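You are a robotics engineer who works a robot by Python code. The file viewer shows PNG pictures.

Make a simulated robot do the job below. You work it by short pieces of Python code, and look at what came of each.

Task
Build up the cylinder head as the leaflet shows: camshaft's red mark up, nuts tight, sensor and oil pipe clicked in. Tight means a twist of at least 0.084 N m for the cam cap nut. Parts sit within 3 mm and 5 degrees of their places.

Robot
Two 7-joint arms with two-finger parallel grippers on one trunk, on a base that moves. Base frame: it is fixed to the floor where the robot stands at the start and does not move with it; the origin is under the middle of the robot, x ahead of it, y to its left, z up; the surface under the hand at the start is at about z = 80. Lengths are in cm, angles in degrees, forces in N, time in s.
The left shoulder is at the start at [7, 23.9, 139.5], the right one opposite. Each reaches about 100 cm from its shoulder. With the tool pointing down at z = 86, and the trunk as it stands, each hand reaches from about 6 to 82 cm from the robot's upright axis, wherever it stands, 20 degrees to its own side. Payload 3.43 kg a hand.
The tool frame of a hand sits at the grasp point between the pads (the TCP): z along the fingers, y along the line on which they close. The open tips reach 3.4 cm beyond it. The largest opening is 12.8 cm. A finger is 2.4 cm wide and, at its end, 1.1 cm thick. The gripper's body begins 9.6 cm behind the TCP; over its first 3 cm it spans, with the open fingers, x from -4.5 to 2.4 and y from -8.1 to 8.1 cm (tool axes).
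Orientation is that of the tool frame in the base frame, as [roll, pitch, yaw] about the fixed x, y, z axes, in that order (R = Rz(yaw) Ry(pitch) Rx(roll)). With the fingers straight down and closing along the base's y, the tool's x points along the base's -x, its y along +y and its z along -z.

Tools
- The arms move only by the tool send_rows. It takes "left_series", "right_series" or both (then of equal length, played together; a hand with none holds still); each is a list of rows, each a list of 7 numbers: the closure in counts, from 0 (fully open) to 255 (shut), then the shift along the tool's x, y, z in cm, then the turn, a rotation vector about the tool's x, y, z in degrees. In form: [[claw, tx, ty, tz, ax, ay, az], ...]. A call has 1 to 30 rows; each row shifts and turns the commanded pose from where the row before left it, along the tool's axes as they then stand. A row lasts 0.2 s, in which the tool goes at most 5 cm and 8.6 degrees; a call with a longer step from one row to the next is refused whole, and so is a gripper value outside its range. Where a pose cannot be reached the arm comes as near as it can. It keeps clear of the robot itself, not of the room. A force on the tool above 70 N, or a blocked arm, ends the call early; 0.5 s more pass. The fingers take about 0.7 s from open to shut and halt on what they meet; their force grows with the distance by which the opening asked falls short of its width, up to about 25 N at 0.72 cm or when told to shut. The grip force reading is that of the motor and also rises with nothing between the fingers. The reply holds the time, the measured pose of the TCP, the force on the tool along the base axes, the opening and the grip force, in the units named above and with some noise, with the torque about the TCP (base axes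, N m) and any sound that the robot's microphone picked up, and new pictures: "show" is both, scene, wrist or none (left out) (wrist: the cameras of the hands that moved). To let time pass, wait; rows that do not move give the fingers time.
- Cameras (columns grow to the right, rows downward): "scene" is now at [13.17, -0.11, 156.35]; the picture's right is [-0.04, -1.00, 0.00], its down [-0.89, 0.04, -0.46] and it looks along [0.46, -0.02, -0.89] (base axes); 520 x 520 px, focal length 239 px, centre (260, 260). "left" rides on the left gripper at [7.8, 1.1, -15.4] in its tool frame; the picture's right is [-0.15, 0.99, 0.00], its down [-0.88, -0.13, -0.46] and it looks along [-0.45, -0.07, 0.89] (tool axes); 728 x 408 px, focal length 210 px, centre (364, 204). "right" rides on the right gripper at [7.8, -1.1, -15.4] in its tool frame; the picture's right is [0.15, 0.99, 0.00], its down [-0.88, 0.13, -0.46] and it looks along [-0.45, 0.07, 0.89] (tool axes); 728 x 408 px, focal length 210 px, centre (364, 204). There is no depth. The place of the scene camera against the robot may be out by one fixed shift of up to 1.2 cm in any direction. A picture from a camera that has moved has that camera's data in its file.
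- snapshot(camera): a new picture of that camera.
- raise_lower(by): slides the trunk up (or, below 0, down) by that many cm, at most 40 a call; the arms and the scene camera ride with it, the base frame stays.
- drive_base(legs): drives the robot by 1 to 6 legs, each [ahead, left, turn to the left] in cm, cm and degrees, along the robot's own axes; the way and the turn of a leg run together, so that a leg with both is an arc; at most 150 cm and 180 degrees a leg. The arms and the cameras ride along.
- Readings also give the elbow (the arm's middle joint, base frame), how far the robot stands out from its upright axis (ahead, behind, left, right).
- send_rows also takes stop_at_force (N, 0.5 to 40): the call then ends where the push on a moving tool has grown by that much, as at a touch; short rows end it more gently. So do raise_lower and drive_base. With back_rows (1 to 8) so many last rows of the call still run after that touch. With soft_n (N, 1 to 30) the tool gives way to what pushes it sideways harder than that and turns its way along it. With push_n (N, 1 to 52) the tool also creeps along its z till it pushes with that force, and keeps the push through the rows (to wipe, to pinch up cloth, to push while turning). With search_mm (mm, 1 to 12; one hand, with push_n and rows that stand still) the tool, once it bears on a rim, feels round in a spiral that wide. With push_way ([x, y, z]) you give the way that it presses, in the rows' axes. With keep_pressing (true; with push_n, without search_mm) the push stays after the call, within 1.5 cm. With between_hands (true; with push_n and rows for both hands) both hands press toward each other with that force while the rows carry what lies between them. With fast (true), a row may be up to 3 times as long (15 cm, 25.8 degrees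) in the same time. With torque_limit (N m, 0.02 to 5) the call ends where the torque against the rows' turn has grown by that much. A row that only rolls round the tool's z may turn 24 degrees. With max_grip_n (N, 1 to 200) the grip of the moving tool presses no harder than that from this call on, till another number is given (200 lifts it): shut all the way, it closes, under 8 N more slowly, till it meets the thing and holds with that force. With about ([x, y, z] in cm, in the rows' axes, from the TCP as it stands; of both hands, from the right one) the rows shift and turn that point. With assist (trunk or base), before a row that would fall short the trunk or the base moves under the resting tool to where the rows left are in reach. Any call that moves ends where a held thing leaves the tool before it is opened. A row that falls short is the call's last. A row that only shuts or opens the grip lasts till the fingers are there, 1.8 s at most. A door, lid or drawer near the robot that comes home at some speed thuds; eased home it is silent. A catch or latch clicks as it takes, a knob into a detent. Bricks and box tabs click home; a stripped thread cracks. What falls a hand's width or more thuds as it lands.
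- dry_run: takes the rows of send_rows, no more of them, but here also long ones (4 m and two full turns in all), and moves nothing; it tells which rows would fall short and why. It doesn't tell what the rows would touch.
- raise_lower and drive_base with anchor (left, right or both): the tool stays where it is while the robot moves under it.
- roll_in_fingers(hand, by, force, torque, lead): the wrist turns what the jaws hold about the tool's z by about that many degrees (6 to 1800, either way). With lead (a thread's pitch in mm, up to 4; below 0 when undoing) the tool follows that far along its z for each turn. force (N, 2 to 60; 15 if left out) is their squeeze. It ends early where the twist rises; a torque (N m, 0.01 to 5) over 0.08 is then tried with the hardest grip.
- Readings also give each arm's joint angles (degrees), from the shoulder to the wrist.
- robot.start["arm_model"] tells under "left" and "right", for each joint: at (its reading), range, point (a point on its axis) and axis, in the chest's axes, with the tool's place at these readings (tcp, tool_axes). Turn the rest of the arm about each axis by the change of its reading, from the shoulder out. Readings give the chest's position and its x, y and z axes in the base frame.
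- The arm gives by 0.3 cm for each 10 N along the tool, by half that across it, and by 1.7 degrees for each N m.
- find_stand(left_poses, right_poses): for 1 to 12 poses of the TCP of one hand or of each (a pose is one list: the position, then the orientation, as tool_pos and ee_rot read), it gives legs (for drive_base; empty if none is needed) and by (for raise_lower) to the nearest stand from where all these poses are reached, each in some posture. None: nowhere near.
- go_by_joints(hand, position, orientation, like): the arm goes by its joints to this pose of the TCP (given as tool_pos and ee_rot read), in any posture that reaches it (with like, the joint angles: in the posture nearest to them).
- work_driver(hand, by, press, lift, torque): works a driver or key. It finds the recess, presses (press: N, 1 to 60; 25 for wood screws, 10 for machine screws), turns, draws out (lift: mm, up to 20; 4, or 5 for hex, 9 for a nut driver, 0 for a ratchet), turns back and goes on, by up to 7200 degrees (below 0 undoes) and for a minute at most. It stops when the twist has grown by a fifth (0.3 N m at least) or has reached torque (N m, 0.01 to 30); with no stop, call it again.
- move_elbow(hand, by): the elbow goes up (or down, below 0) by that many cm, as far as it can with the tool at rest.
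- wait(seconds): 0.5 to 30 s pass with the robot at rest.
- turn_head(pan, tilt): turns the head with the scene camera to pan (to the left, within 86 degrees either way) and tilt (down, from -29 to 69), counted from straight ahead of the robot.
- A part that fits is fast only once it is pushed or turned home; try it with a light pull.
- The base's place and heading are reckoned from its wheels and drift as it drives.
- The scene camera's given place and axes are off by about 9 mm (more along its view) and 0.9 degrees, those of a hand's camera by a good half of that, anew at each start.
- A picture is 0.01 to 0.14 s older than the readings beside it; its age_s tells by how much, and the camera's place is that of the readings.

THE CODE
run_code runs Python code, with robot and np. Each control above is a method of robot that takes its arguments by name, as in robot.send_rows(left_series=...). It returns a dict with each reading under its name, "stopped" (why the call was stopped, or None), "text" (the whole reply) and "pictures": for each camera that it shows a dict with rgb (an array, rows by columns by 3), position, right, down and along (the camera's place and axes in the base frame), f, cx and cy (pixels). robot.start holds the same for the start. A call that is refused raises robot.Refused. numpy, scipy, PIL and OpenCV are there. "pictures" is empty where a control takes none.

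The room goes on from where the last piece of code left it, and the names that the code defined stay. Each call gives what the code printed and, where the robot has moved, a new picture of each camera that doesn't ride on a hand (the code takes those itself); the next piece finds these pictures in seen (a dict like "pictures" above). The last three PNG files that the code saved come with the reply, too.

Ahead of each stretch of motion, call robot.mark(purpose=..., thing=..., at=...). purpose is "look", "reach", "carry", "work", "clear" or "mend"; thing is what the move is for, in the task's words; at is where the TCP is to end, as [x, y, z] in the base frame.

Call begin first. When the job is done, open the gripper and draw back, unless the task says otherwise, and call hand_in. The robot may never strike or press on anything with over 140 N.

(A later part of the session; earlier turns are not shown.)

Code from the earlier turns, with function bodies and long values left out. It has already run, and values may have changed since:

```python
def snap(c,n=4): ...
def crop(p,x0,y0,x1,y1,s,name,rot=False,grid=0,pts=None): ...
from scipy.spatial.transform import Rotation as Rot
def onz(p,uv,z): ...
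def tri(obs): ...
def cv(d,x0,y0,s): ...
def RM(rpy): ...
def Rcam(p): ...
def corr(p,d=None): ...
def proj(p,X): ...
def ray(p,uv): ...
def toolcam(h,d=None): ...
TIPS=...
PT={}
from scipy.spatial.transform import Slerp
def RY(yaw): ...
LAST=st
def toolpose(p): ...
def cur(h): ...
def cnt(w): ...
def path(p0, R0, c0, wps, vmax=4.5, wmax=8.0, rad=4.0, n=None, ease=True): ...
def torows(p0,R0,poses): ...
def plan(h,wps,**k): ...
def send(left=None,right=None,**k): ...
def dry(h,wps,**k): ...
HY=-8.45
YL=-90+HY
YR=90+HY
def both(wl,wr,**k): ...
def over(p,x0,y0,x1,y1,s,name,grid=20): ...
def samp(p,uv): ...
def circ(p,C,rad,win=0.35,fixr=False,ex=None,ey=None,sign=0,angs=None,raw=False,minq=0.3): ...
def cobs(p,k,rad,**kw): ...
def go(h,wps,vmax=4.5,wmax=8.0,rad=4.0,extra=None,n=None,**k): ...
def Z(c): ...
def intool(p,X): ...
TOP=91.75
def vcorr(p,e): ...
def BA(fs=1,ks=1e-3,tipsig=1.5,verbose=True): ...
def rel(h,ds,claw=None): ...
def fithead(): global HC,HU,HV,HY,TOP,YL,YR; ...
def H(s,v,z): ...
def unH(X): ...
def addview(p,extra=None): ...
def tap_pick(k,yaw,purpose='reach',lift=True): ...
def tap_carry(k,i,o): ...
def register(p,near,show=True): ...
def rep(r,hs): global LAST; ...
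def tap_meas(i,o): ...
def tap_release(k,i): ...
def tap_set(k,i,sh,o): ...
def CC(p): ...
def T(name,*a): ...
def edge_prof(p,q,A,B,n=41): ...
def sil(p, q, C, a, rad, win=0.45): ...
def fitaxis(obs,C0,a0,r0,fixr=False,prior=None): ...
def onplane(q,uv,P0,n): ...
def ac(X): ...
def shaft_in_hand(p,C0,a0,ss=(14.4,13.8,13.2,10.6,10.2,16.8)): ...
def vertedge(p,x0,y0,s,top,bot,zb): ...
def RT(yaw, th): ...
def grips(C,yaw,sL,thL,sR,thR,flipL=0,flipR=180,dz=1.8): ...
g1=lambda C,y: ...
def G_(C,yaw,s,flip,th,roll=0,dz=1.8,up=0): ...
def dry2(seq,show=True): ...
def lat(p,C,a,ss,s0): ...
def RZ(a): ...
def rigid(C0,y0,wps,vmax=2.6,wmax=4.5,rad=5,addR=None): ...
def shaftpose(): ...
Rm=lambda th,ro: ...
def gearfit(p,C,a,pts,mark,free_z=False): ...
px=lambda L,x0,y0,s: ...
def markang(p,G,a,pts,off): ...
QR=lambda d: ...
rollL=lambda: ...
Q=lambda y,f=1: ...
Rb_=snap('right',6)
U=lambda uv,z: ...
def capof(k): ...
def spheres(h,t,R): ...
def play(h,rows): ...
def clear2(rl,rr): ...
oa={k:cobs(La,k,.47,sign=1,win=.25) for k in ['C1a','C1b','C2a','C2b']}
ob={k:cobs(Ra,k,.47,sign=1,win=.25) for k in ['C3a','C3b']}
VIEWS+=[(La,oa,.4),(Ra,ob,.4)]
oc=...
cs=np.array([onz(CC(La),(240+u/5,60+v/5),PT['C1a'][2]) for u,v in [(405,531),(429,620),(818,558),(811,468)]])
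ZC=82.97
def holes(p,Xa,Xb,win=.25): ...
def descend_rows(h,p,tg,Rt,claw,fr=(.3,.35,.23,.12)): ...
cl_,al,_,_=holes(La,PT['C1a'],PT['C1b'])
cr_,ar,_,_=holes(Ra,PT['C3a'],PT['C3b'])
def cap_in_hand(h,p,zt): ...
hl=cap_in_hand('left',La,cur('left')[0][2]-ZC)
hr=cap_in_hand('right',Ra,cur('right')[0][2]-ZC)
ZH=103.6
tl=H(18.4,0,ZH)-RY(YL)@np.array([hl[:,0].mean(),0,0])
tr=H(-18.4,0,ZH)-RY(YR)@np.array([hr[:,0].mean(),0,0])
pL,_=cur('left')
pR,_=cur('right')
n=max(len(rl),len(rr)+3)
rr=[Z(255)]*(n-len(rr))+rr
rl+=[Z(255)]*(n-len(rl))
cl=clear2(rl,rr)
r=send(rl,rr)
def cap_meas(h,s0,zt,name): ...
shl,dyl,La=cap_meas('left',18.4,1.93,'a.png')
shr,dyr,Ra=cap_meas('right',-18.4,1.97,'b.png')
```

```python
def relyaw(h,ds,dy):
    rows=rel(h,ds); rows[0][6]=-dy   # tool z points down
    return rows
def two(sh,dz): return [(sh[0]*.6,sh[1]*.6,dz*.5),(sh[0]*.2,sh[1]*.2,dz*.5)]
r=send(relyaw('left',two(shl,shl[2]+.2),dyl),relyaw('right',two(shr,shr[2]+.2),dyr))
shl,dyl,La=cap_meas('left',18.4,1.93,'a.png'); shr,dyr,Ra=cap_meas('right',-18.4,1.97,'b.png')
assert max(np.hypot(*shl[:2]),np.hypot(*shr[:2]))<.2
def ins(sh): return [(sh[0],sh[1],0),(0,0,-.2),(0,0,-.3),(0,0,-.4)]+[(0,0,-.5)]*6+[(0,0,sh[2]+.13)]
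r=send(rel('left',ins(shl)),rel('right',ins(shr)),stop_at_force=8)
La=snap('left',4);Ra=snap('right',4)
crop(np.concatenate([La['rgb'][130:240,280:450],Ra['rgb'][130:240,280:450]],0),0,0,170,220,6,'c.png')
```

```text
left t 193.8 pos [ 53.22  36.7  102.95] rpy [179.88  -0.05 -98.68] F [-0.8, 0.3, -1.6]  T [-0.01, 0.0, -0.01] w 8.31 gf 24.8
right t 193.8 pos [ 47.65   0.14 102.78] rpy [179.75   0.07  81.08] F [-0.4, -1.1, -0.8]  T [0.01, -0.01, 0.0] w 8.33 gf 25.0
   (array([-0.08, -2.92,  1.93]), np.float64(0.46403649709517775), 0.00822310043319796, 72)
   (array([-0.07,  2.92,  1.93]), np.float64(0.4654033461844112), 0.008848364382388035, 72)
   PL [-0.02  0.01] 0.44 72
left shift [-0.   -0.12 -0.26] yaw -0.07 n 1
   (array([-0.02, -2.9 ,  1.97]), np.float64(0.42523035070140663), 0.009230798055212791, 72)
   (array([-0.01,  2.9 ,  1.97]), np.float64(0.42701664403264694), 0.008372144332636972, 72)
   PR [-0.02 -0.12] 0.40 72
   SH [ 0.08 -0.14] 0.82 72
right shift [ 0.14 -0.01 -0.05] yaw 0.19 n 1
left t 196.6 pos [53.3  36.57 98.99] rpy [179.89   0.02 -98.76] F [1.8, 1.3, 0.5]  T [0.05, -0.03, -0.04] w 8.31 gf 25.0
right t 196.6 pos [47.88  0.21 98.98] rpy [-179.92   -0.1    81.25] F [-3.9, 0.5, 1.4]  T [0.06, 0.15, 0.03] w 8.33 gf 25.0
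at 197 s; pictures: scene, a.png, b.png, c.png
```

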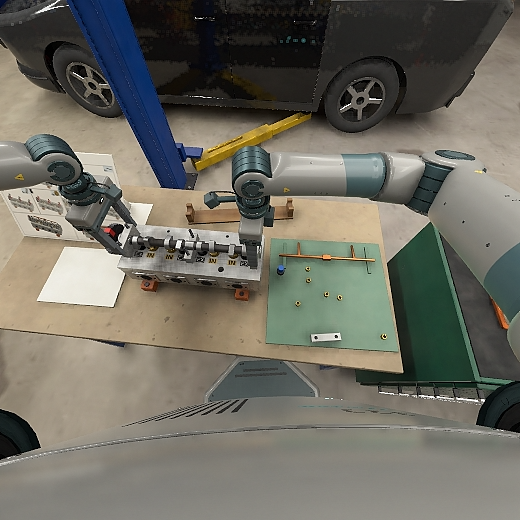

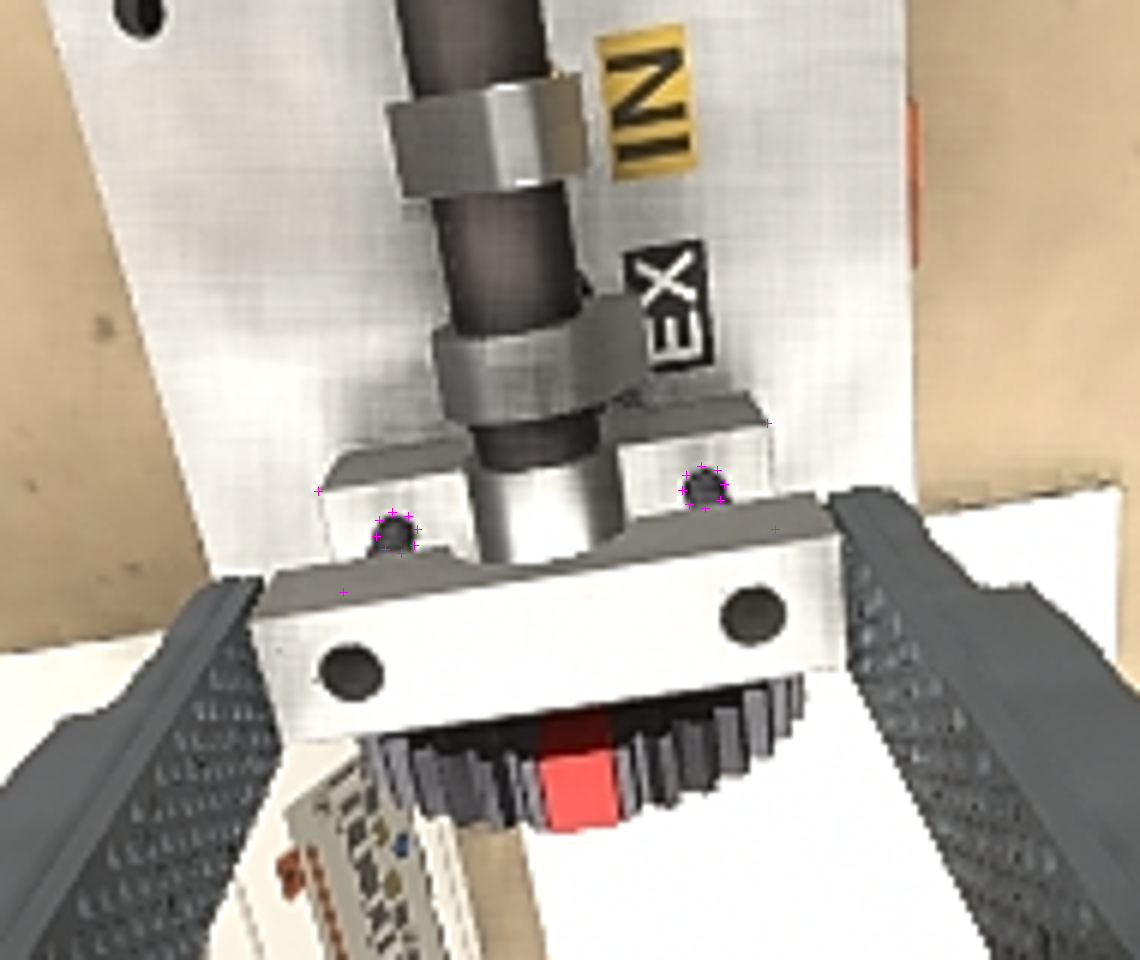

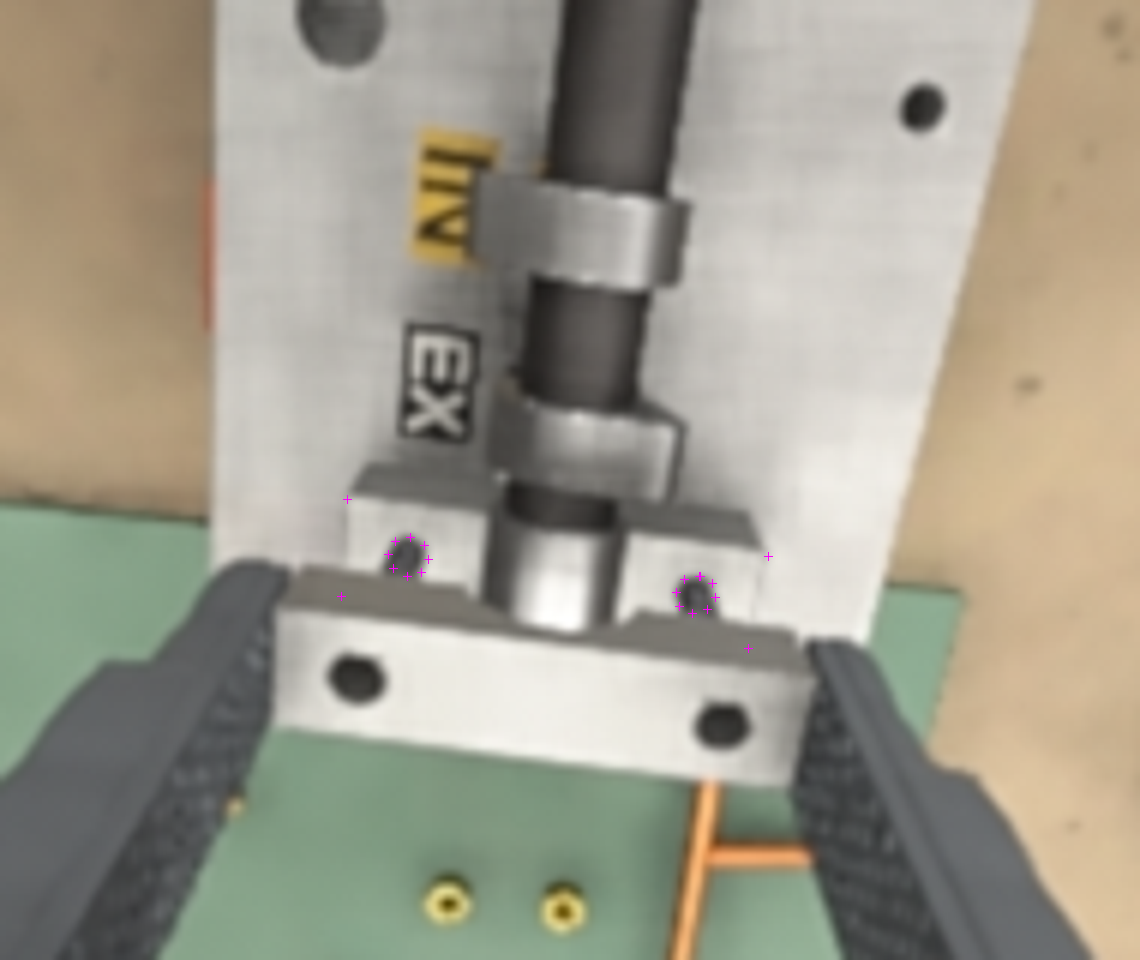

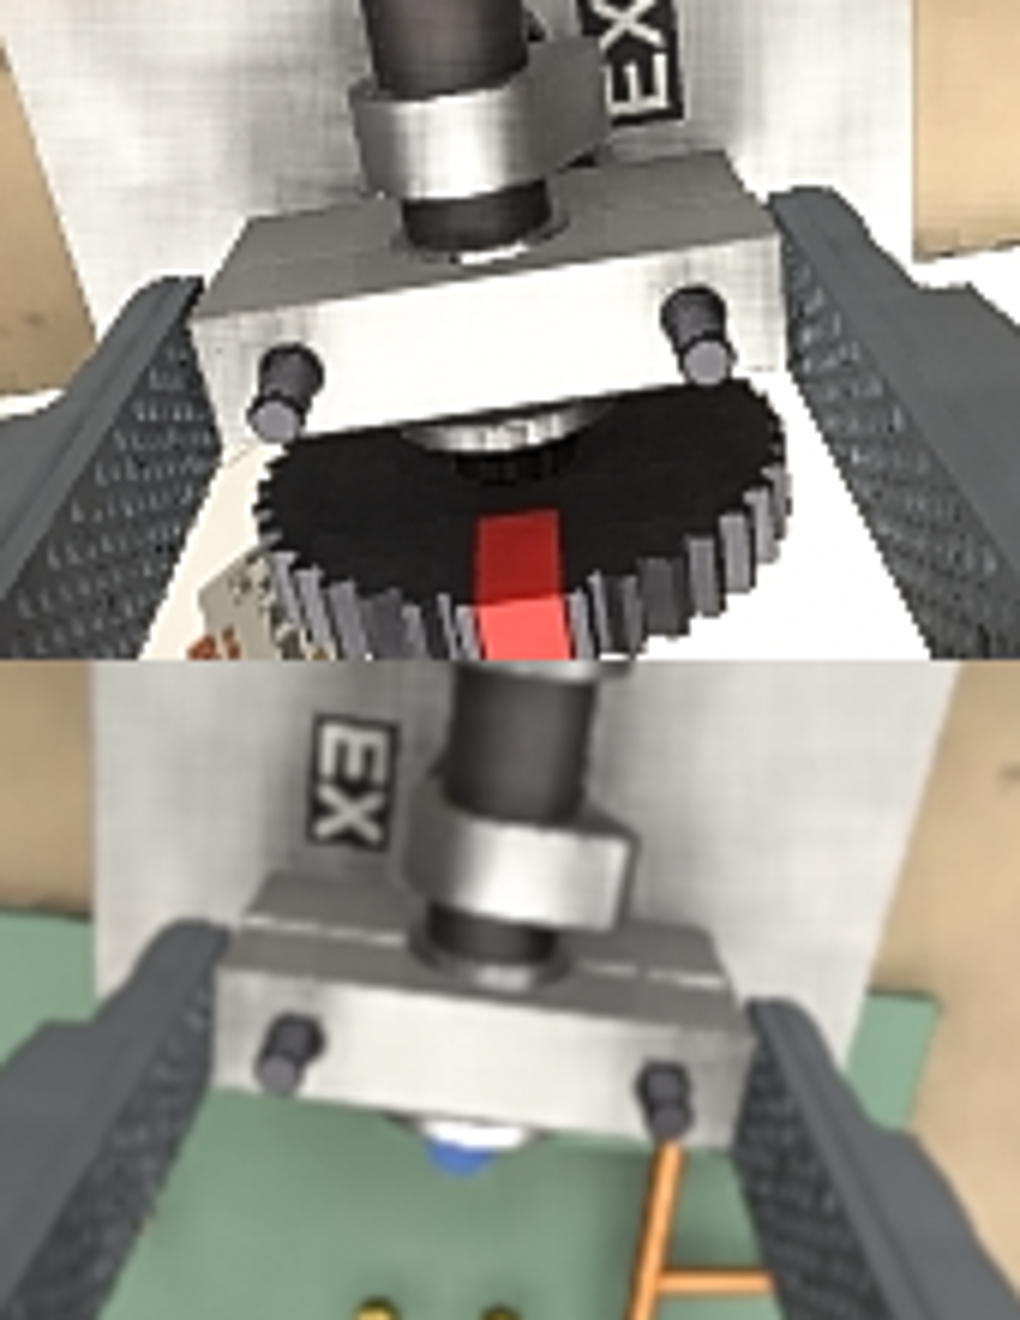

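```python
s=snap('scene',4); l=snap('left',4); r=snap('right',4)
crop(s,100,60,460,340,3,'s.png',grid=20)
crop(l,0,0,728,408,1.5,'l.png'); crop(r,0,0,728,408,1.5,'r.png')
for k in PT: print(k,np.round(PT[k],2))
```

```text
B1 [52.82 33.87 92.04]
B2 [52.3  30.33 92.04]
B3 [51.46 24.78 92.03]
B4 [50.93 21.22 92.04]
B5 [50.09 15.67 92.04]
B6 [49.54 12.11 92.04]
B7 [48.7   6.57 92.03]
B8 [48.17  3.03 92.04]
C1a [30.1  -6.74 82.99]
C1b [ 26.4  -11.2   82.99]
C2a [ 25.56 -15.94  82.99]
C2b [ 25.6  -21.75  82.99]
C3a [ 34.94 -32.1   82.99]
C3b [ 29.87 -34.87  82.99]
K1 [42.63 47.49 83.44]
K2 [55.39 46.66 83.44]
K3 [52.05 56.75 83.14]
K4 [51.91 64.67 83.43]
N1 [ 47.65 -16.94  81.85]
N2 [ 43.59 -16.53  81.85]
N3 [ 36.07 -12.24  81.85]
N4 [ 38.62 -21.53  81.84]
N5 [ 37.35 -25.47  81.85]
N6 [ 25.13 -35.9   81.84]
PL [57.74 26.67 92.04]
PR [54.95  8.45 92.04]
SE [46.83 -7.68 85.34]
SH [43.98 10.12 92.04]
Y1 [50.16 46.65 83.49]
Y2 [54.73 51.84 83.5 ]
Y3 [46.4  59.26 83.49]
Y4 [46.05 65.52 83.5 ]
bL [44.   34.55 83.4 ]
bR [39.53  4.93 83.32]
cFR [54.79 -2.91 92.04]
cNL [46.18 39.81 92.03]
cNR [40.08 -0.69 92.03]
gFL [60.75 -5.55 80.72]
gFR [ 56.53 -43.4   80.73]
gNL [25.13 -1.69 80.73]
lBL [66.11 83.84 80.84]
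lTR [ 74.6   39.76 106.83]
pL [53.06 -7.75 82.14]
pLl [ 58.11 -15.13  81.23]
pR [ 49.54 -39.69  82.14]
pRl [ 56.13 -33.54  81.11]
sFL [56.17 36.3  98.09]
sFM [53.38 17.96 98.59]
sFR [50.62 -0.19 98.59]
sNL [50.45 37.13 98.1 ]
sNR [44.9   0.67 98.58]
wFL [60.94 67.38 80.87]
wNL [41.17 69.83 80.87]
wNR [37.96 45.   80.87]
cFL [61.   37.57 91.99]
sFL_ [56.12 36.29 98.4 ]
sFM_ [53.36 17.99 98.48]
sFR_ [50.59 -0.23 98.6 ]
sNL_ [50.39 37.1  98.49]
sNR_ [44.88  0.62 98.56]
wFR [57.79 42.58 80.5 ]
K3old [51.24 57.8  83.44]
sNM [47.63 18.83 98.58]
at 197 s; pictures: s.png, l.png, r.png
```

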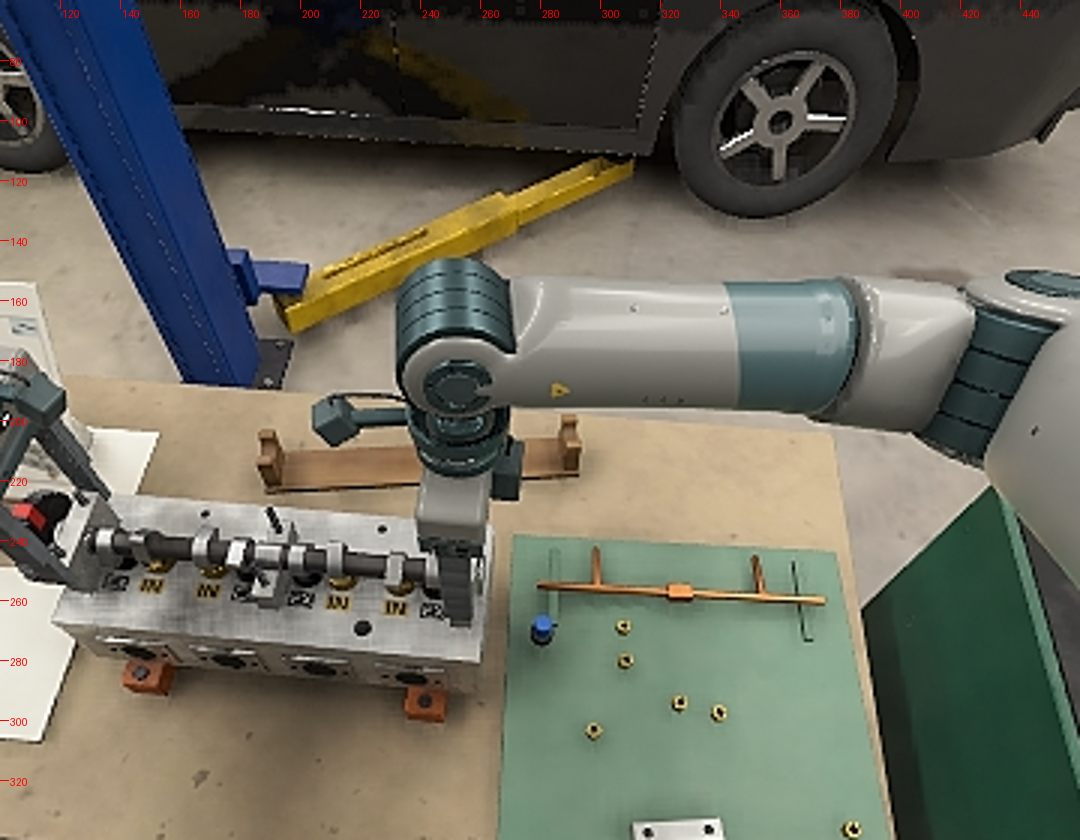

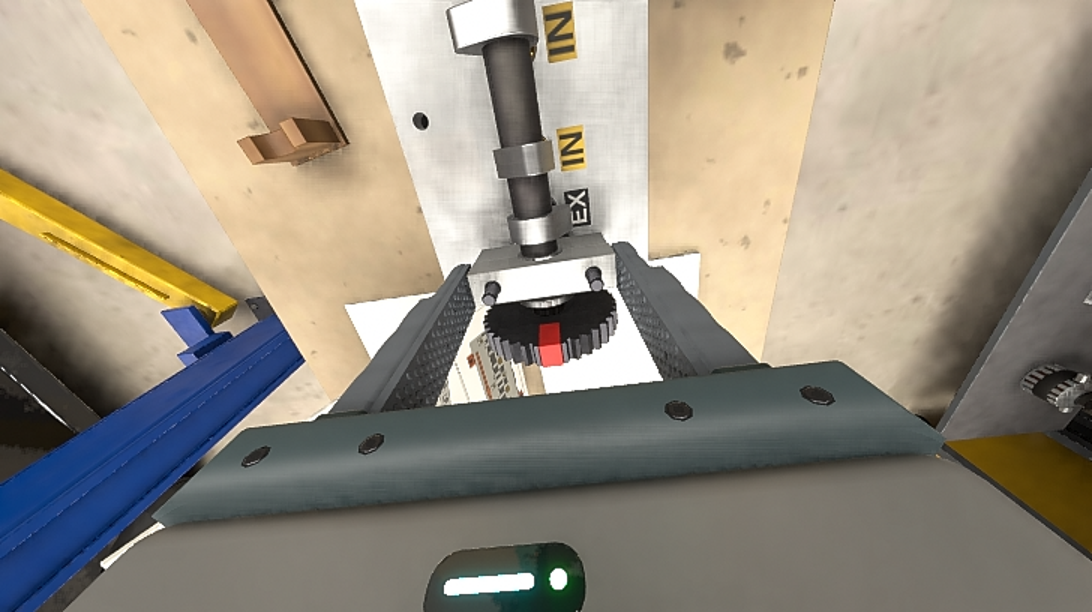

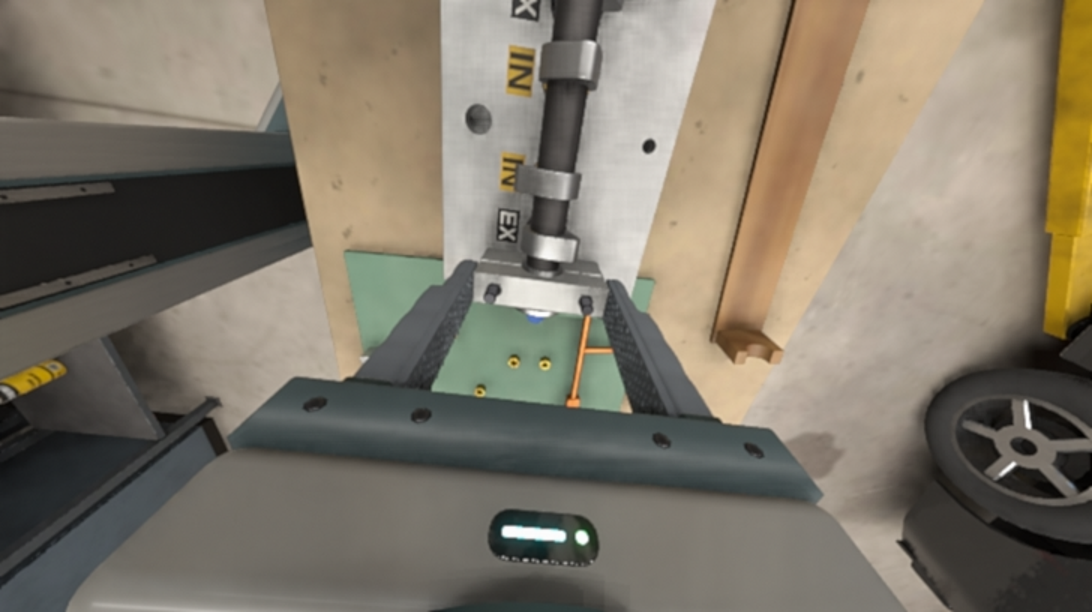

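```python
print(LAST['text'])
c,a=capof('C2'); print(c,a)
for y in (0,180):
    ym=(81+y)/2
    dry('right',[((47,-2,103.5),RY(81)),((40,-11,100),RY(ym)),((33,-17,95),RY((ym+y)/2)),((c[0],c[1],88),RY(y)),((c[0],c[1],84.85),RY(y))])
for k in ('N1','N2','N3'):
    dry('left',[((53,36,106),RY(-98)),((45,10,106),RY(-98)),((PT[k][0],PT[k][1],95),RY(-98)),((PT[k][0],PT[k][1],84.3),RY(-98))])
```

```text
t: 196.6
left_tool_pos: [53.18, 36.67, 98.95]
left_ee_rot: [179.9, 0.0, -98.7]
left_ft_force: [1.8, 1.3, 0.5]
left_wrist_torque: [0.05, -0.03, -0.04]
left_grip_width: 8.31
left_finger_force: 25.0
left_joint angles: [83.4, 59.4, -107.4, 109.4, -101.6, 69.6, -46.1]
left_elbow: [31.2, 59.24, 134.97]
right_tool_pos: [47.83, 0.19, 99.02]
right_ee_rot: [-179.7, -0.1, 81.0]
right_ft_force: [-3.9, 0.5, 1.4]
right_wrist_torque: [0.06, 0.15, 0.03]
right_grip_width: 8.33
right_finger_force: 25.0
right_joint angles: [64.5, 17.5, -85.4, 110.2, -113.9, 94.9, 9.6]
right_elbow: [44.9, -33.7, 121.32]
left joints allow a turn about the tool's z of: [120.0, -220.0]
right joints allow a turn about the tool's z of: [170.0, -190.0]
trunk travel left (down, up): [-87.4, 6.6]
robot x, y, heading: [0.18, 0.28, -0.0]
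stands out: [60.0, 29.9, 67.5, 39.6]
chest position: [0.63, 0.21, 138.9]
chest axes: [[1.0, 0.0, -0.0036], [-0.0001, 1.0, -0.0016], [0.0036, 0.0016, 1.0]]
head pan, tilt: [-2.5, 62.2]
[ 25.58 -18.85  82.99] 90.39035375319443
every row is in reach
every row is in reach
left hand would fall short: row 3, 4 (row 3: the arm would meet the other arm; short by 29.0 cm and 0.0 degrees; the last pose is in reach with the trunk moved by -45.0 cm; with assist the robot looks for a place from which the rows are in reach)
left hand would fall short: row 3, 4 (row 3: the arm would meet the other arm; short by 28.4 cm and 0.0 degrees; another posture of the arm reaches the last pose; with assist the robot looks for a place from which the rows are in reach)
left hand would fall short: row 3, 4 (row 3: the arm would meet the other arm; short by 23.5 cm and 0.0 degrees; another posture of the arm reaches the last pose; with assist the robot looks for a place from which the rows are in reach)
at 197 s; pictures: scene
```

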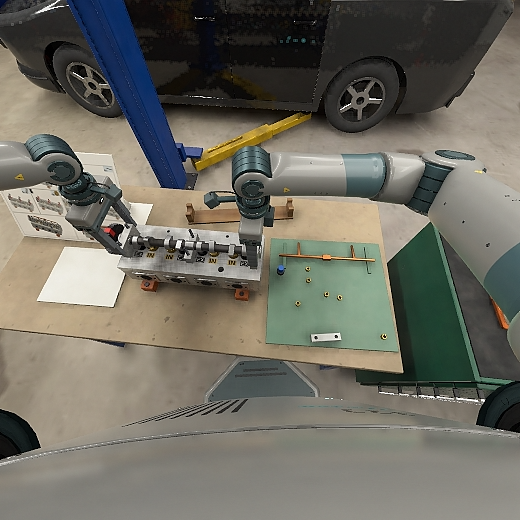

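```python
c,a=capof('C2')
robot.mark(purpose='clear',thing='cam caps',at=[47.5,-1,103])
o=cnt(9.6)
tl,Rl=cur('left'); tr,Rr=cur('right')
rl=[[o,0,0,0,0,0,0]]*2+rel('left',[(0,0,1),(0,0,2)],claw=o); rr=[[o,0,0,0,0,0,0]]*2+rel('right',[(0,0,1),(0,0,2)],claw=o)
# continue without a stop
pl=path(tl+[0,0,3],Rl,o,[(tl+[0,0,7],None,None),(H(27,-3,106),RY(YL),cnt(3.0))],n=14,ease=False,rad=3)
pr=path(tr+[0,0,3],Rr,o,[(tr+[-.3,-2,5],None,None),((40,-11,100),RY(40),None),((33,-17,95),RY(18),None),((c[0],c[1],88),RY(a-90),cnt(9.5))],n=14,ease=True,rad=4)
rl+=torows(tl+[0,0,3],Rl,pl); rr+=torows(tr+[0,0,3],Rr,pr)
print(np.abs(np.array(rr)[:,4:]).max(), np.linalg.norm(np.array(rr)[:,1:4],axis=1).round(1), clear2(rl,rr))
print(robot.dry_run(left_series=rl,right_series=rr)['text'])
```

```text
6.672358815493442 [0.  0.  1.  2.  1.9 2.3 1.7 2.  2.  2.  2.  2.7 3.2 3.2 3.3 3.7 3.8 1.9] [13.6 13.6 13.6 13.6 15.  17.  18.6 21.  23.5 26.2 29.1 32.7 36.6 40.5 44.3 47.9 50.5 52.2]
every row is in reach
at 197 s; pictures: scene
```

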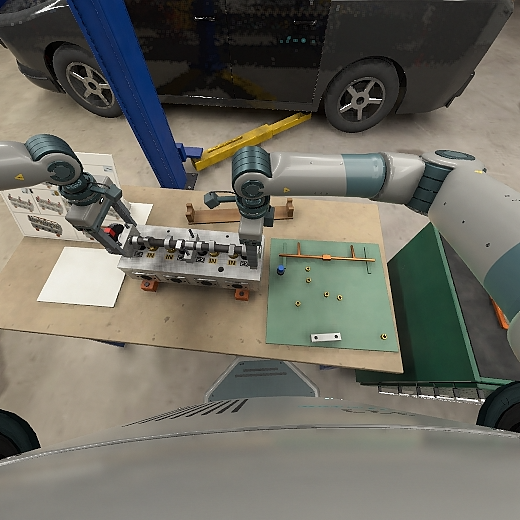

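```python
robot.mark(purpose='clear',thing='cam caps',at=[47.6,-1,102])
robot.mark(purpose='reach',thing='third cam cap',at=[c[0],c[1],84.85])
r=send(left=rl,right=rr)
p=snap('right',5); RC2=p
m=holes(p,PT['C2a'],PT['C2b']); print(m, toolpose(p)[0])
crop(p,200,60,540,300,3,'r.png')
```

```text
left t 201.4 pos [ 51.37  45.64 106.  ] rpy [179.82  -0.32 -98.73] F [-0.5, 0.2, 0.2]  T [0.03, -0.01, 0.0] w 2.99 gf 0.0
right t 201.4 pos [ 25.34 -18.74  88.25] rpy [179.74   0.16   0.18] F [-0.1, 0.2, 0.3]  T [0.02, 0.02, 0.03] w 9.62 gf 0.2
  holes (np.float64(0.4410240058393797), 0.009833411016412635, 72) (np.float64(0.43656769307563126), 0.011629795806073151, 72) dist 5.78
(array([ 25.58, -18.84,  82.99]), np.float64(90.59074088991326), array([ 25.55, -15.95,  82.99]), array([ 25.61, -21.73,  82.99])) [ 25.34 -18.74  88.25]
at 201 s; pictures: scene, r.png
```

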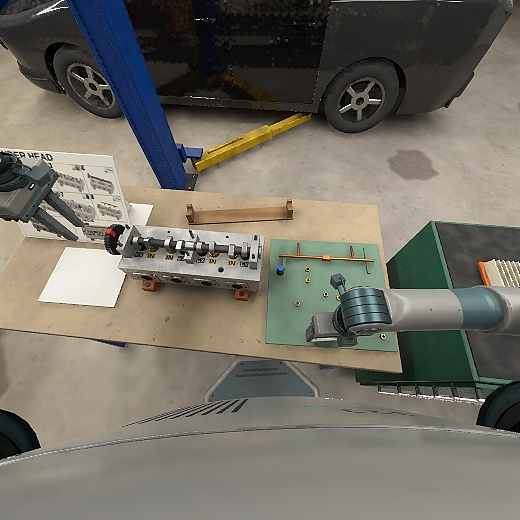

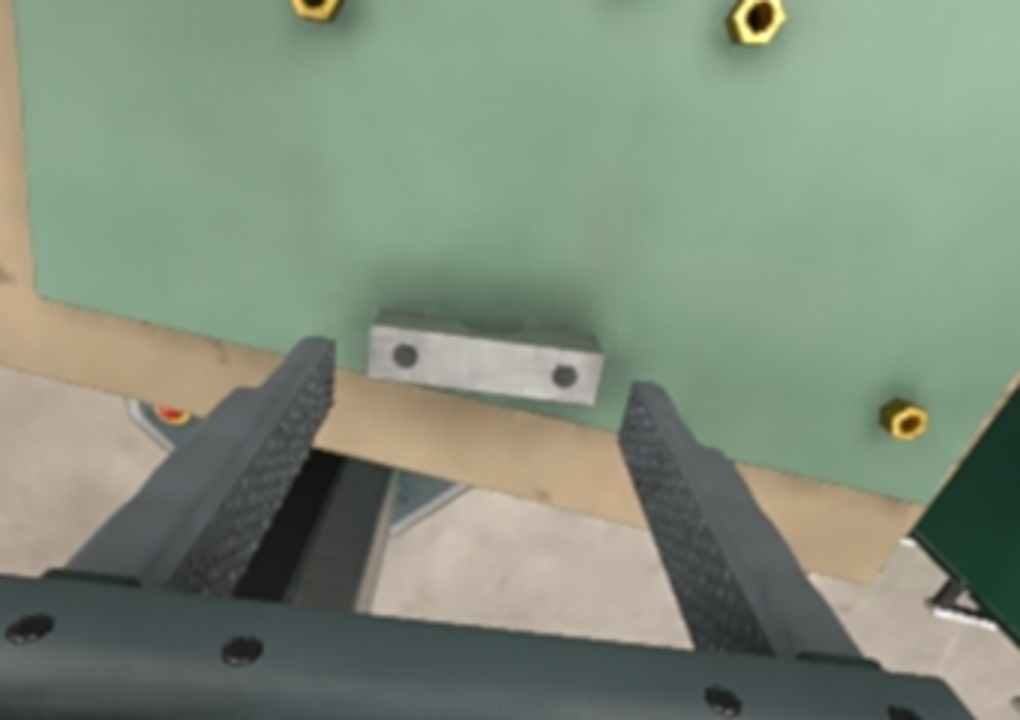

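```python
robot.mark(purpose='reach',thing='third cam cap',at=[m[0][0],m[0][1],84.85])
rows=descend_rows('right',p,[m[0][0],m[0][1],84.85],RY(m[1]-90),cnt(9.4))+[[255,0,0,0,0,0,0]]
r=send(right=rows,max_grip_n=200)
p=snap('right',5); t,R=toolpose(p); print(t)
zt=t[2]-ZC; hh=cap_in_hand('right',p,zt); print(zt)
crop(p,270,100,460,240,5,'r.png')
```

```text
right t 203.8 pos [ 25.65 -18.82  84.84] rpy [179.67  -0.18   0.59] F [-0.6, 0.5, 0.1]  T [0.08, 0.0, 0.02] w 8.31 gf 25.3
[ 25.65 -18.82  84.84]
   (array([-0.15, -2.92,  1.87]), np.float64(0.4590570184672557), 0.006950141978899177, 72)
   (array([-0.16,  2.91,  1.87]), np.float64(0.4435515878704025), 0.00858506134485612, 72)
1.8718473916485152
at 204 s; pictures: scene, r.png
```

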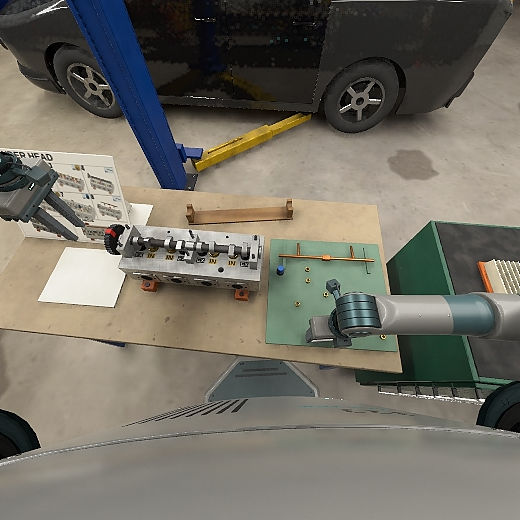

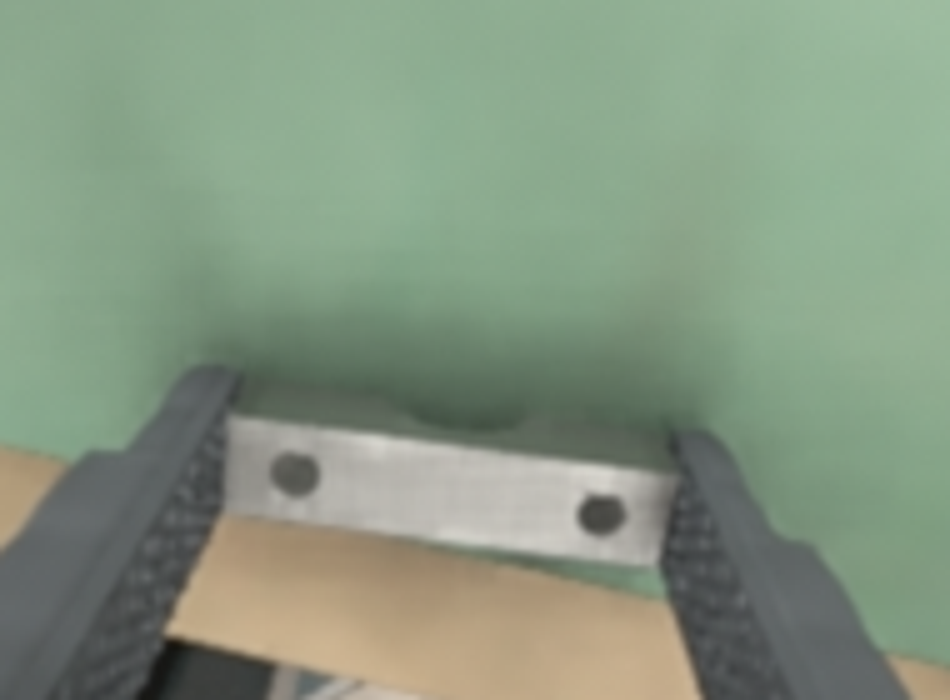

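```python
tg=H(.15,0,ZH)
robot.mark(purpose='carry',thing='third cam cap',at=list(H(.15,0,99.0)))
rows=plan('right',[((26,-18.7,88),None,None),((33,-16,96),RY(18),None),((42,-4,105.5),RY(50),None),(H(-1.5,-.5,105.3),RY(YR),None),(tg,RY(YR),None)],rad=4)
print(clear2(None,rows).min(), robot.dry_run(right_series=rows)['text'],len(rows))
r=send(right=rows)
sh,dy,p=cap_meas('right',0,zt,'r.png')
```

```text
4.5 every row is in reach 14
right t 207.1 pos [ 50.7   18.39 103.57] rpy [-179.87   -0.36   81.46] F [0.4, -0.5, -0.5]  T [0.0, 0.03, -0.03] w 8.31 gf 24.8
   (array([-0.16, -2.91,  1.87]), np.float64(0.4318887570321367), 0.00949118545642369, 72)
   (array([-0.16,  2.92,  1.87]), np.float64(0.4291024711682074), 0.007418076274690211, 72)
   PL [-0.01 -0.08] 0.39 72
right shift [-0.19  0.19 -0.94] yaw -0.08 n 0
at 207 s; pictures: scene, r.png
```

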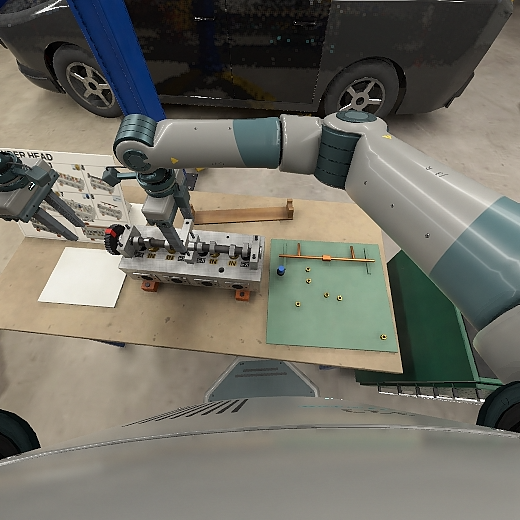

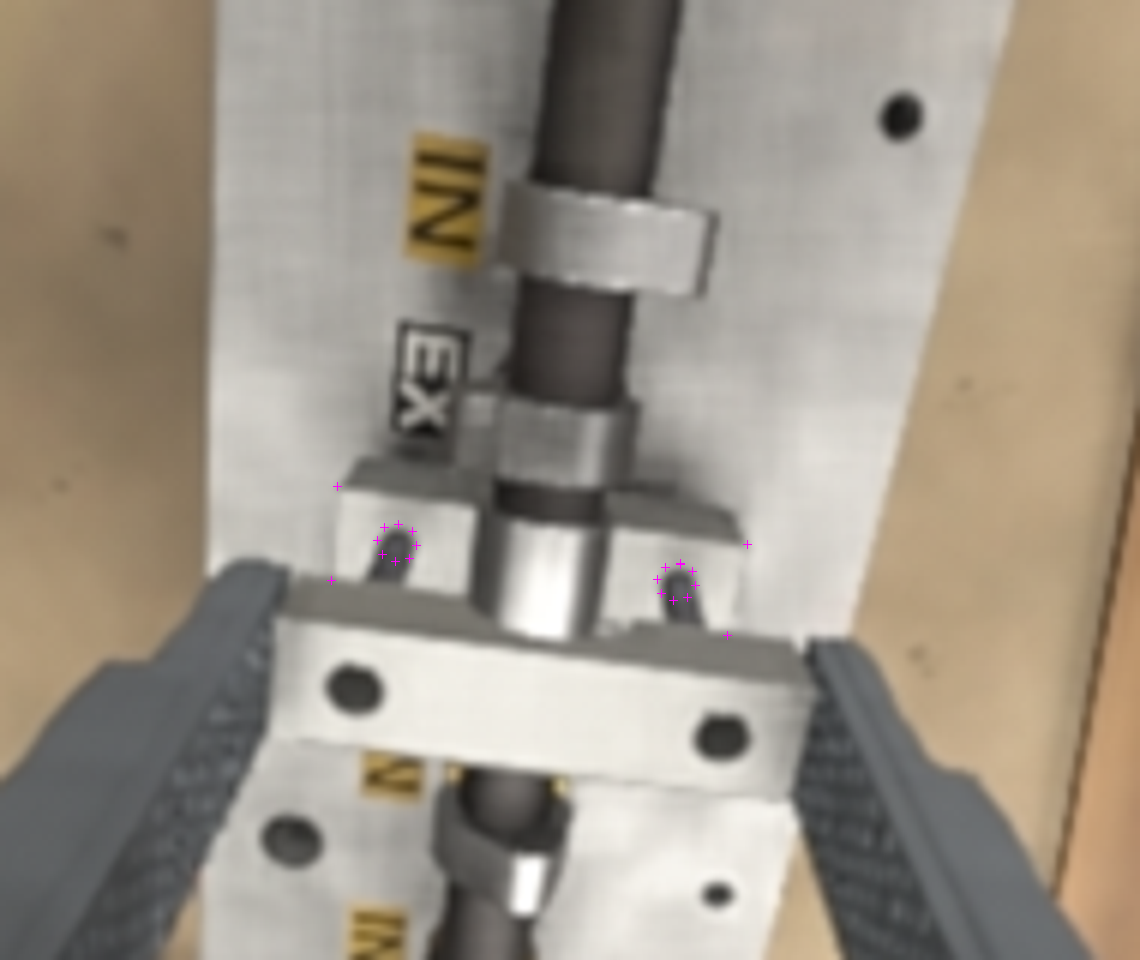

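```python
sh2=sh+[-.01,-.07,0]
r=send(right=rel('right',two(sh2,-.7)))
sh,dy,p=cap_meas('right',0,zt,'r.png')
```

```text
right t 207.9 pos [ 50.58  18.55 102.93] rpy [-179.88   -0.47   81.38] F [0.4, -0.4, -0.9]  T [-0.01, 0.0, -0.01] w 8.31 gf 25.3
   (array([-0.17, -2.91,  1.87]), np.float64(0.43152597334042203), 0.008659898388885784, 72)
   (array([-0.16,  2.92,  1.87]), np.float64(0.4285696098569801), 0.007345538159216014, 72)
   PL [0.01 0.01] 0.39 72
right shift [-0.08  0.03 -0.3 ] yaw -0.01 n 0
at 208 s; pictures: scene, r.png
```

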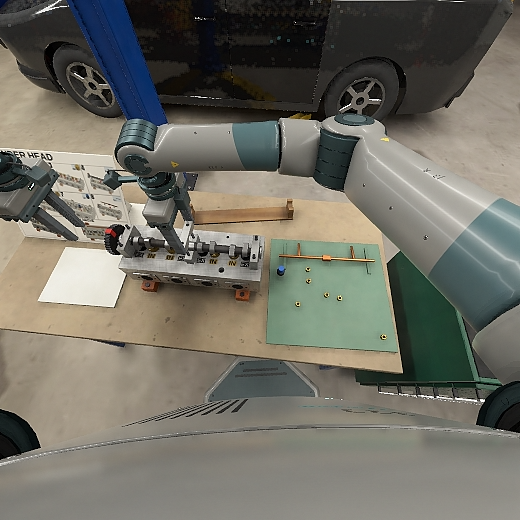

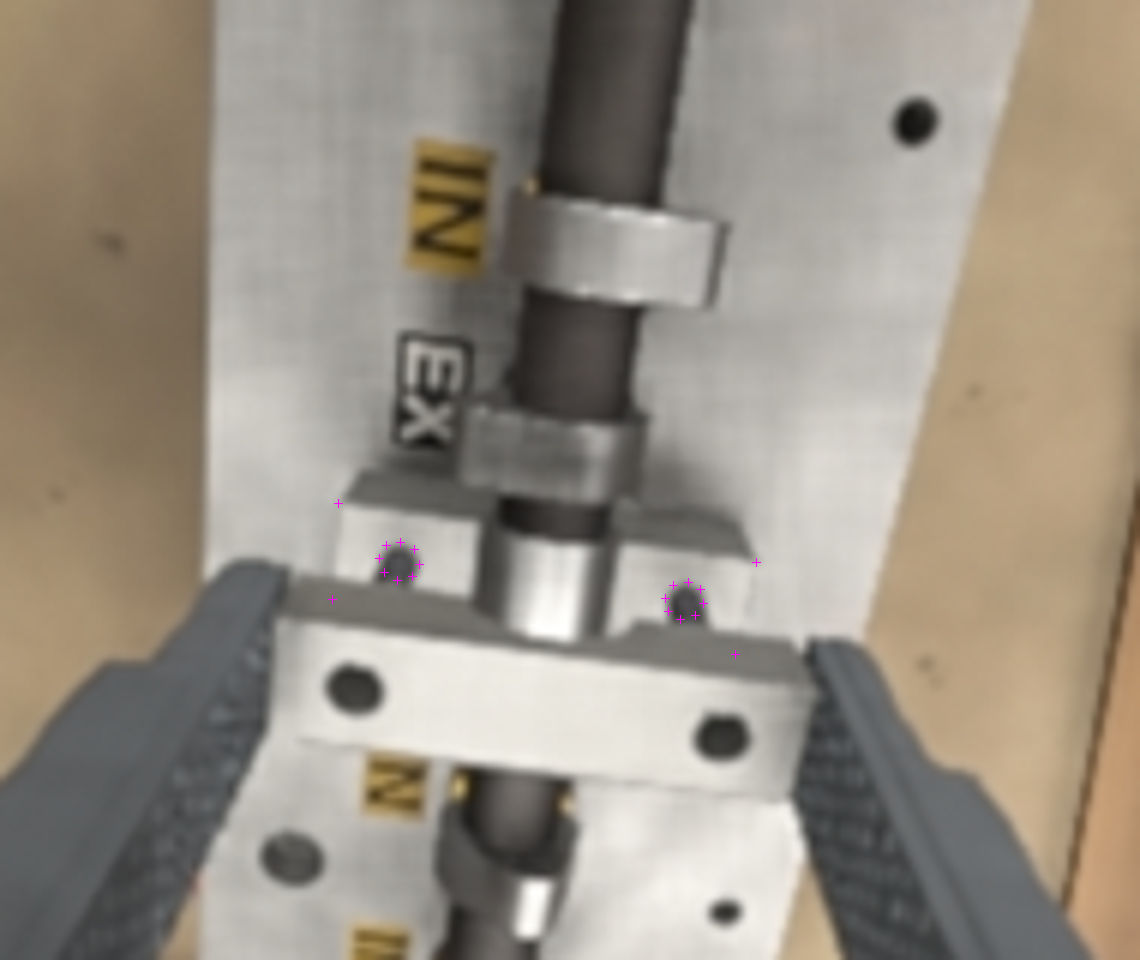

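```python
r=send(right=rel('right',ins(sh+[.01,.01,0])),stop_at_force=8)
p=snap('right',5); hh=toolpose(p)[0]; crop(p,270,80,460,240,6,'r.png')
```

```text
right t 210.6 pos [50.3  18.53 98.93] rpy [-179.96   -0.36   81.43] F [0.5, 0.0, 0.5]  T [-0.03, -0.02, 0.01] w 8.31 gf 25.1
at 211 s; pictures: scene, r.png
```

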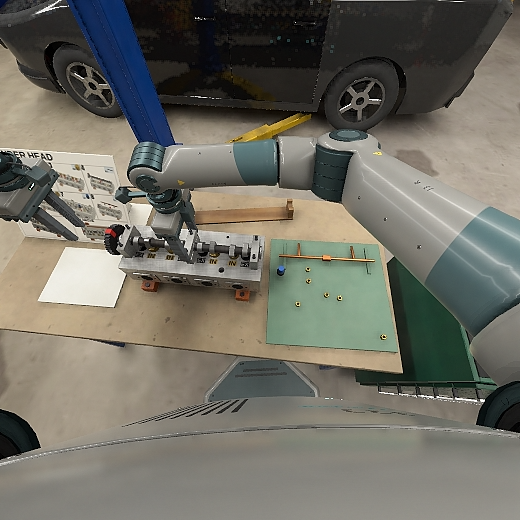

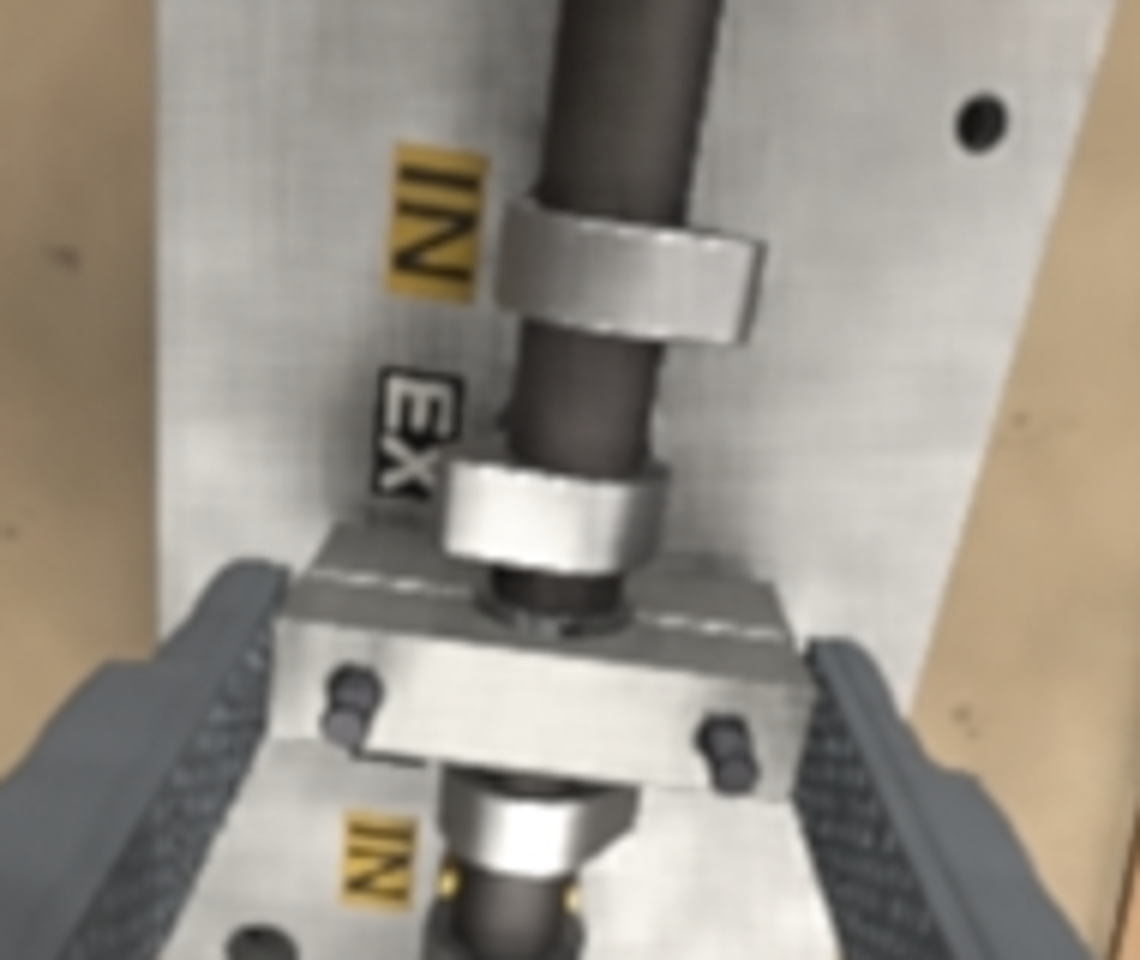

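```python
import cv2
from scipy.optimize import minimize
from scipy.ndimage import gaussian_filter
def nutmasks(q,C,ang,ap,hgt,rh,box,sig,E=None,SS=6):
    x0,y0,x1,y1=box; W=(x1-x0)*SS;Hh=(y1-y0)*SS
    ex,ey,ez=(np.eye(3) if E is None else E)
    A=np.radians(ang+30+60*np.arange(6)); Rr=ap/np.cos(np.pi/6)
    top=C+Rr*(np.cos(A)[:,None]*ex+np.sin(A)[:,None]*ey); bot=top-hgt*ez
    def M(X):
        uv=(proj(q,X)-[x0,y0])*SS-.5; m=np.zeros((Hh,W),np.uint8); cv2.fillPoly(m,[np.round(uv*16).astype(np.int32)],1,shift=4); return m.astype(bool)
    B=np.radians(np.arange(0,360,15)); mt=M(top); mh=M(C+rh*(np.cos(B)[:,None]*ex+np.sin(B)[:,None]*ey))
    ms=[mt&~mh,mh]; used=mt.copy()
    for i in range(6):
        a=np.radians(ang+60*(i+1)); nrm=np.cos(a)*ex+np.sin(a)*ey
        if nrm@(q['position']-top[i])>0:
            m=M(np.array([top[i],top[(i+1)%6],bot[(i+1)%6],bot[i]]))&~used; used|=m; ms.append(m)
    f=lambda m:gaussian_filter(m.reshape(y1-y0,SS,x1-x0,SS).mean((1,3)),sig,mode='nearest')
    return [f(m) for m in ms],f(~used),top,bot
def nutfit(p,C,ap=.65,hgt=1.1,rh=.42,free=False,angs=(0,15,30,45),name=None):
    q=corr(p); C=np.array(C,float); uv=proj(q,C-[0,0,.5]); d=(C-q['position'])@q['along']; w=int(q['f']/d*1.7)+2
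    box=(int(uv[0])-w,int(uv[1])-w,int(uv[0])+w,int(uv[1])+w)
    if box[0]<0 or box[1]<0 or box[2]>p['rgb'].shape[1] or box[3]>p['rgb'].shape[0] or d<0: return None
    I=p['rgb'][box[1]:box[3],box[0]:box[2]].astype(float).reshape(-1,3); yy,xx=np.mgrid[-1:1:2j*w,-1:1:2j*w]
    sig=.9 if p['cam']=='right' else .5
    def cost(x,ret=False):
        a,h_=(x[3],x[4]) if free else (ap,hgt)
        ms,bg,top,bot=nutmasks(q,C+[x[0],x[1],0],x[2]*100,a,h_,rh,box,sig)
        A=np.stack([m.ravel() for m in ms+[bg,bg*xx,bg*yy,bg*(xx**2+yy**2)]],1); co=np.linalg.lstsq(A,I,rcond=1e-4)[0]
        e=((A@co-I)**2).mean()
        return (e,top,bot) if ret else e
    best=[]
    for a in angs:
        x0=np.array([0,0,a/100]+([ap,hgt] if free else [])); 
        s=minimize(cost,x0,method='Nelder-Mead',options=dict(initial_simplex=np.vstack([x0,x0+.08*np.eye(len(x0))]),xatol=.003,fatol=.05,maxfev=250)); best.append((s.fun,s.x))
    best.sort(key=lambda b:b[0]); e,x=best[0]
    if name:
        _,top,bot=cost(x,True); crop(p,*box,int(500/(2*w)),name,pts=list(proj(q,top)))
    return C+[x[0],x[1],0],(x[2]*100+30)%60-30,round(e**.5,1),x[3:],round(d,1)
pics={k:v for k,v in globals().items() if isinstance(v,dict) and 'rgb' in v and v.get('cam') in('left','right')}
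print(list(pics))
for nk in ['N1','N2','N3','N4','N5','N6']:
    for k in ['R0','R1','RC2']:
        o=nutfit(pics[k],PT[nk],free=(k=='RC2'))
        if o: print(nk,k,o)
```

```text
['p', 'L0', 'R0', 'L1', 'R1', 'La', 'Lb', 'Lc', 'Lp', 'LB4', 'p_', 'Lq', 'LB8', 'LB7', 'LB6', 'LB3', 'LB2', 'q', 'LC', 'Lg', 'Lg2', 'Lg3', 'Lg4', 'R_c', 'Ra', 'Lb_', 'Rb_', 'Lh', 'Lh2', 'Lh3', 'l', 'RC2']
N1 R0 (array([ 47.68, -16.98,  81.85]), np.float64(-0.9251659818279201), np.float64(4.8), array([], dtype=float64), np.float64(47.5))
N1 R1 (array([ 47.76, -16.8 ,  81.85]), np.float64(-7.113964789105971), np.float64(6.4), array([], dtype=float64), np.float64(32.0))
N2 R0 (array([ 43.62, -16.57,  81.85]), np.float64(-15.10725308641976), np.float64(5.0), array([], dtype=float64), np.float64(45.7))
N2 R1 (array([ 43.68, -16.43,  81.85]), np.float64(-25.735521318563286), np.float64(6.6), array([], dtype=float64), np.float64(30.7))
N3 R0 (array([ 36.05, -12.21,  81.85]), np.float64(-7.176825448109469), np.float64(5.2), array([], dtype=float64), np.float64(42.6))
N3 RC2 (array([ 36.02, -12.23,  81.85]), np.float64(-0.4651251357905757), np.float64(8.0), array([0.64, 1.25]), np.float64(18.3))
N4 R0 (array([ 38.61, -21.55,  81.84]), np.float64(-26.551165266346587), np.float64(6.0), array([], dtype=float64), np.float64(43.2))
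N4 R1 (array([ 38.68, -21.45,  81.84]), np.float64(-28.024643132716044), np.float64(5.7), array([], dtype=float64), np.float64(31.2))
N4 RC2 (array([ 38.57, -21.52,  81.84]), np.float64(-28.593625788495345), np.float64(8.0), array([0.63, 1.18]), np.float64(17.8))
N5 R0 (array([ 37.35, -25.49,  81.85]), np.float64(0.8907035663780647), np.float64(5.8), array([], dtype=float64), np.float64(42.3))
N5 R1 (array([ 37.41, -25.38,  81.85]), np.float64(-5.425925925925927), np.float64(6.2), array([], dtype=float64), np.float64(32.2))
N5 RC2 (array([ 37.32, -25.42,  81.85]), np.float64(7.153381701435762), np.float64(7.7), array([0.63, 1.04]), np.float64(18.7))
N6 R1 (array([ 25.17, -35.83,  81.84]), np.float64(-11.79911647938912), np.float64(6.7), array([], dtype=float64), np.float64(32.7))
N6 RC2 (array([ 25.16, -35.91,  81.84]), np.float64(-11.417624460708396), np.float64(6.7), array([0.65, 1.  ]), np.float64(24.9))
at 211 s; pictures: none, as the robot has not moved
```

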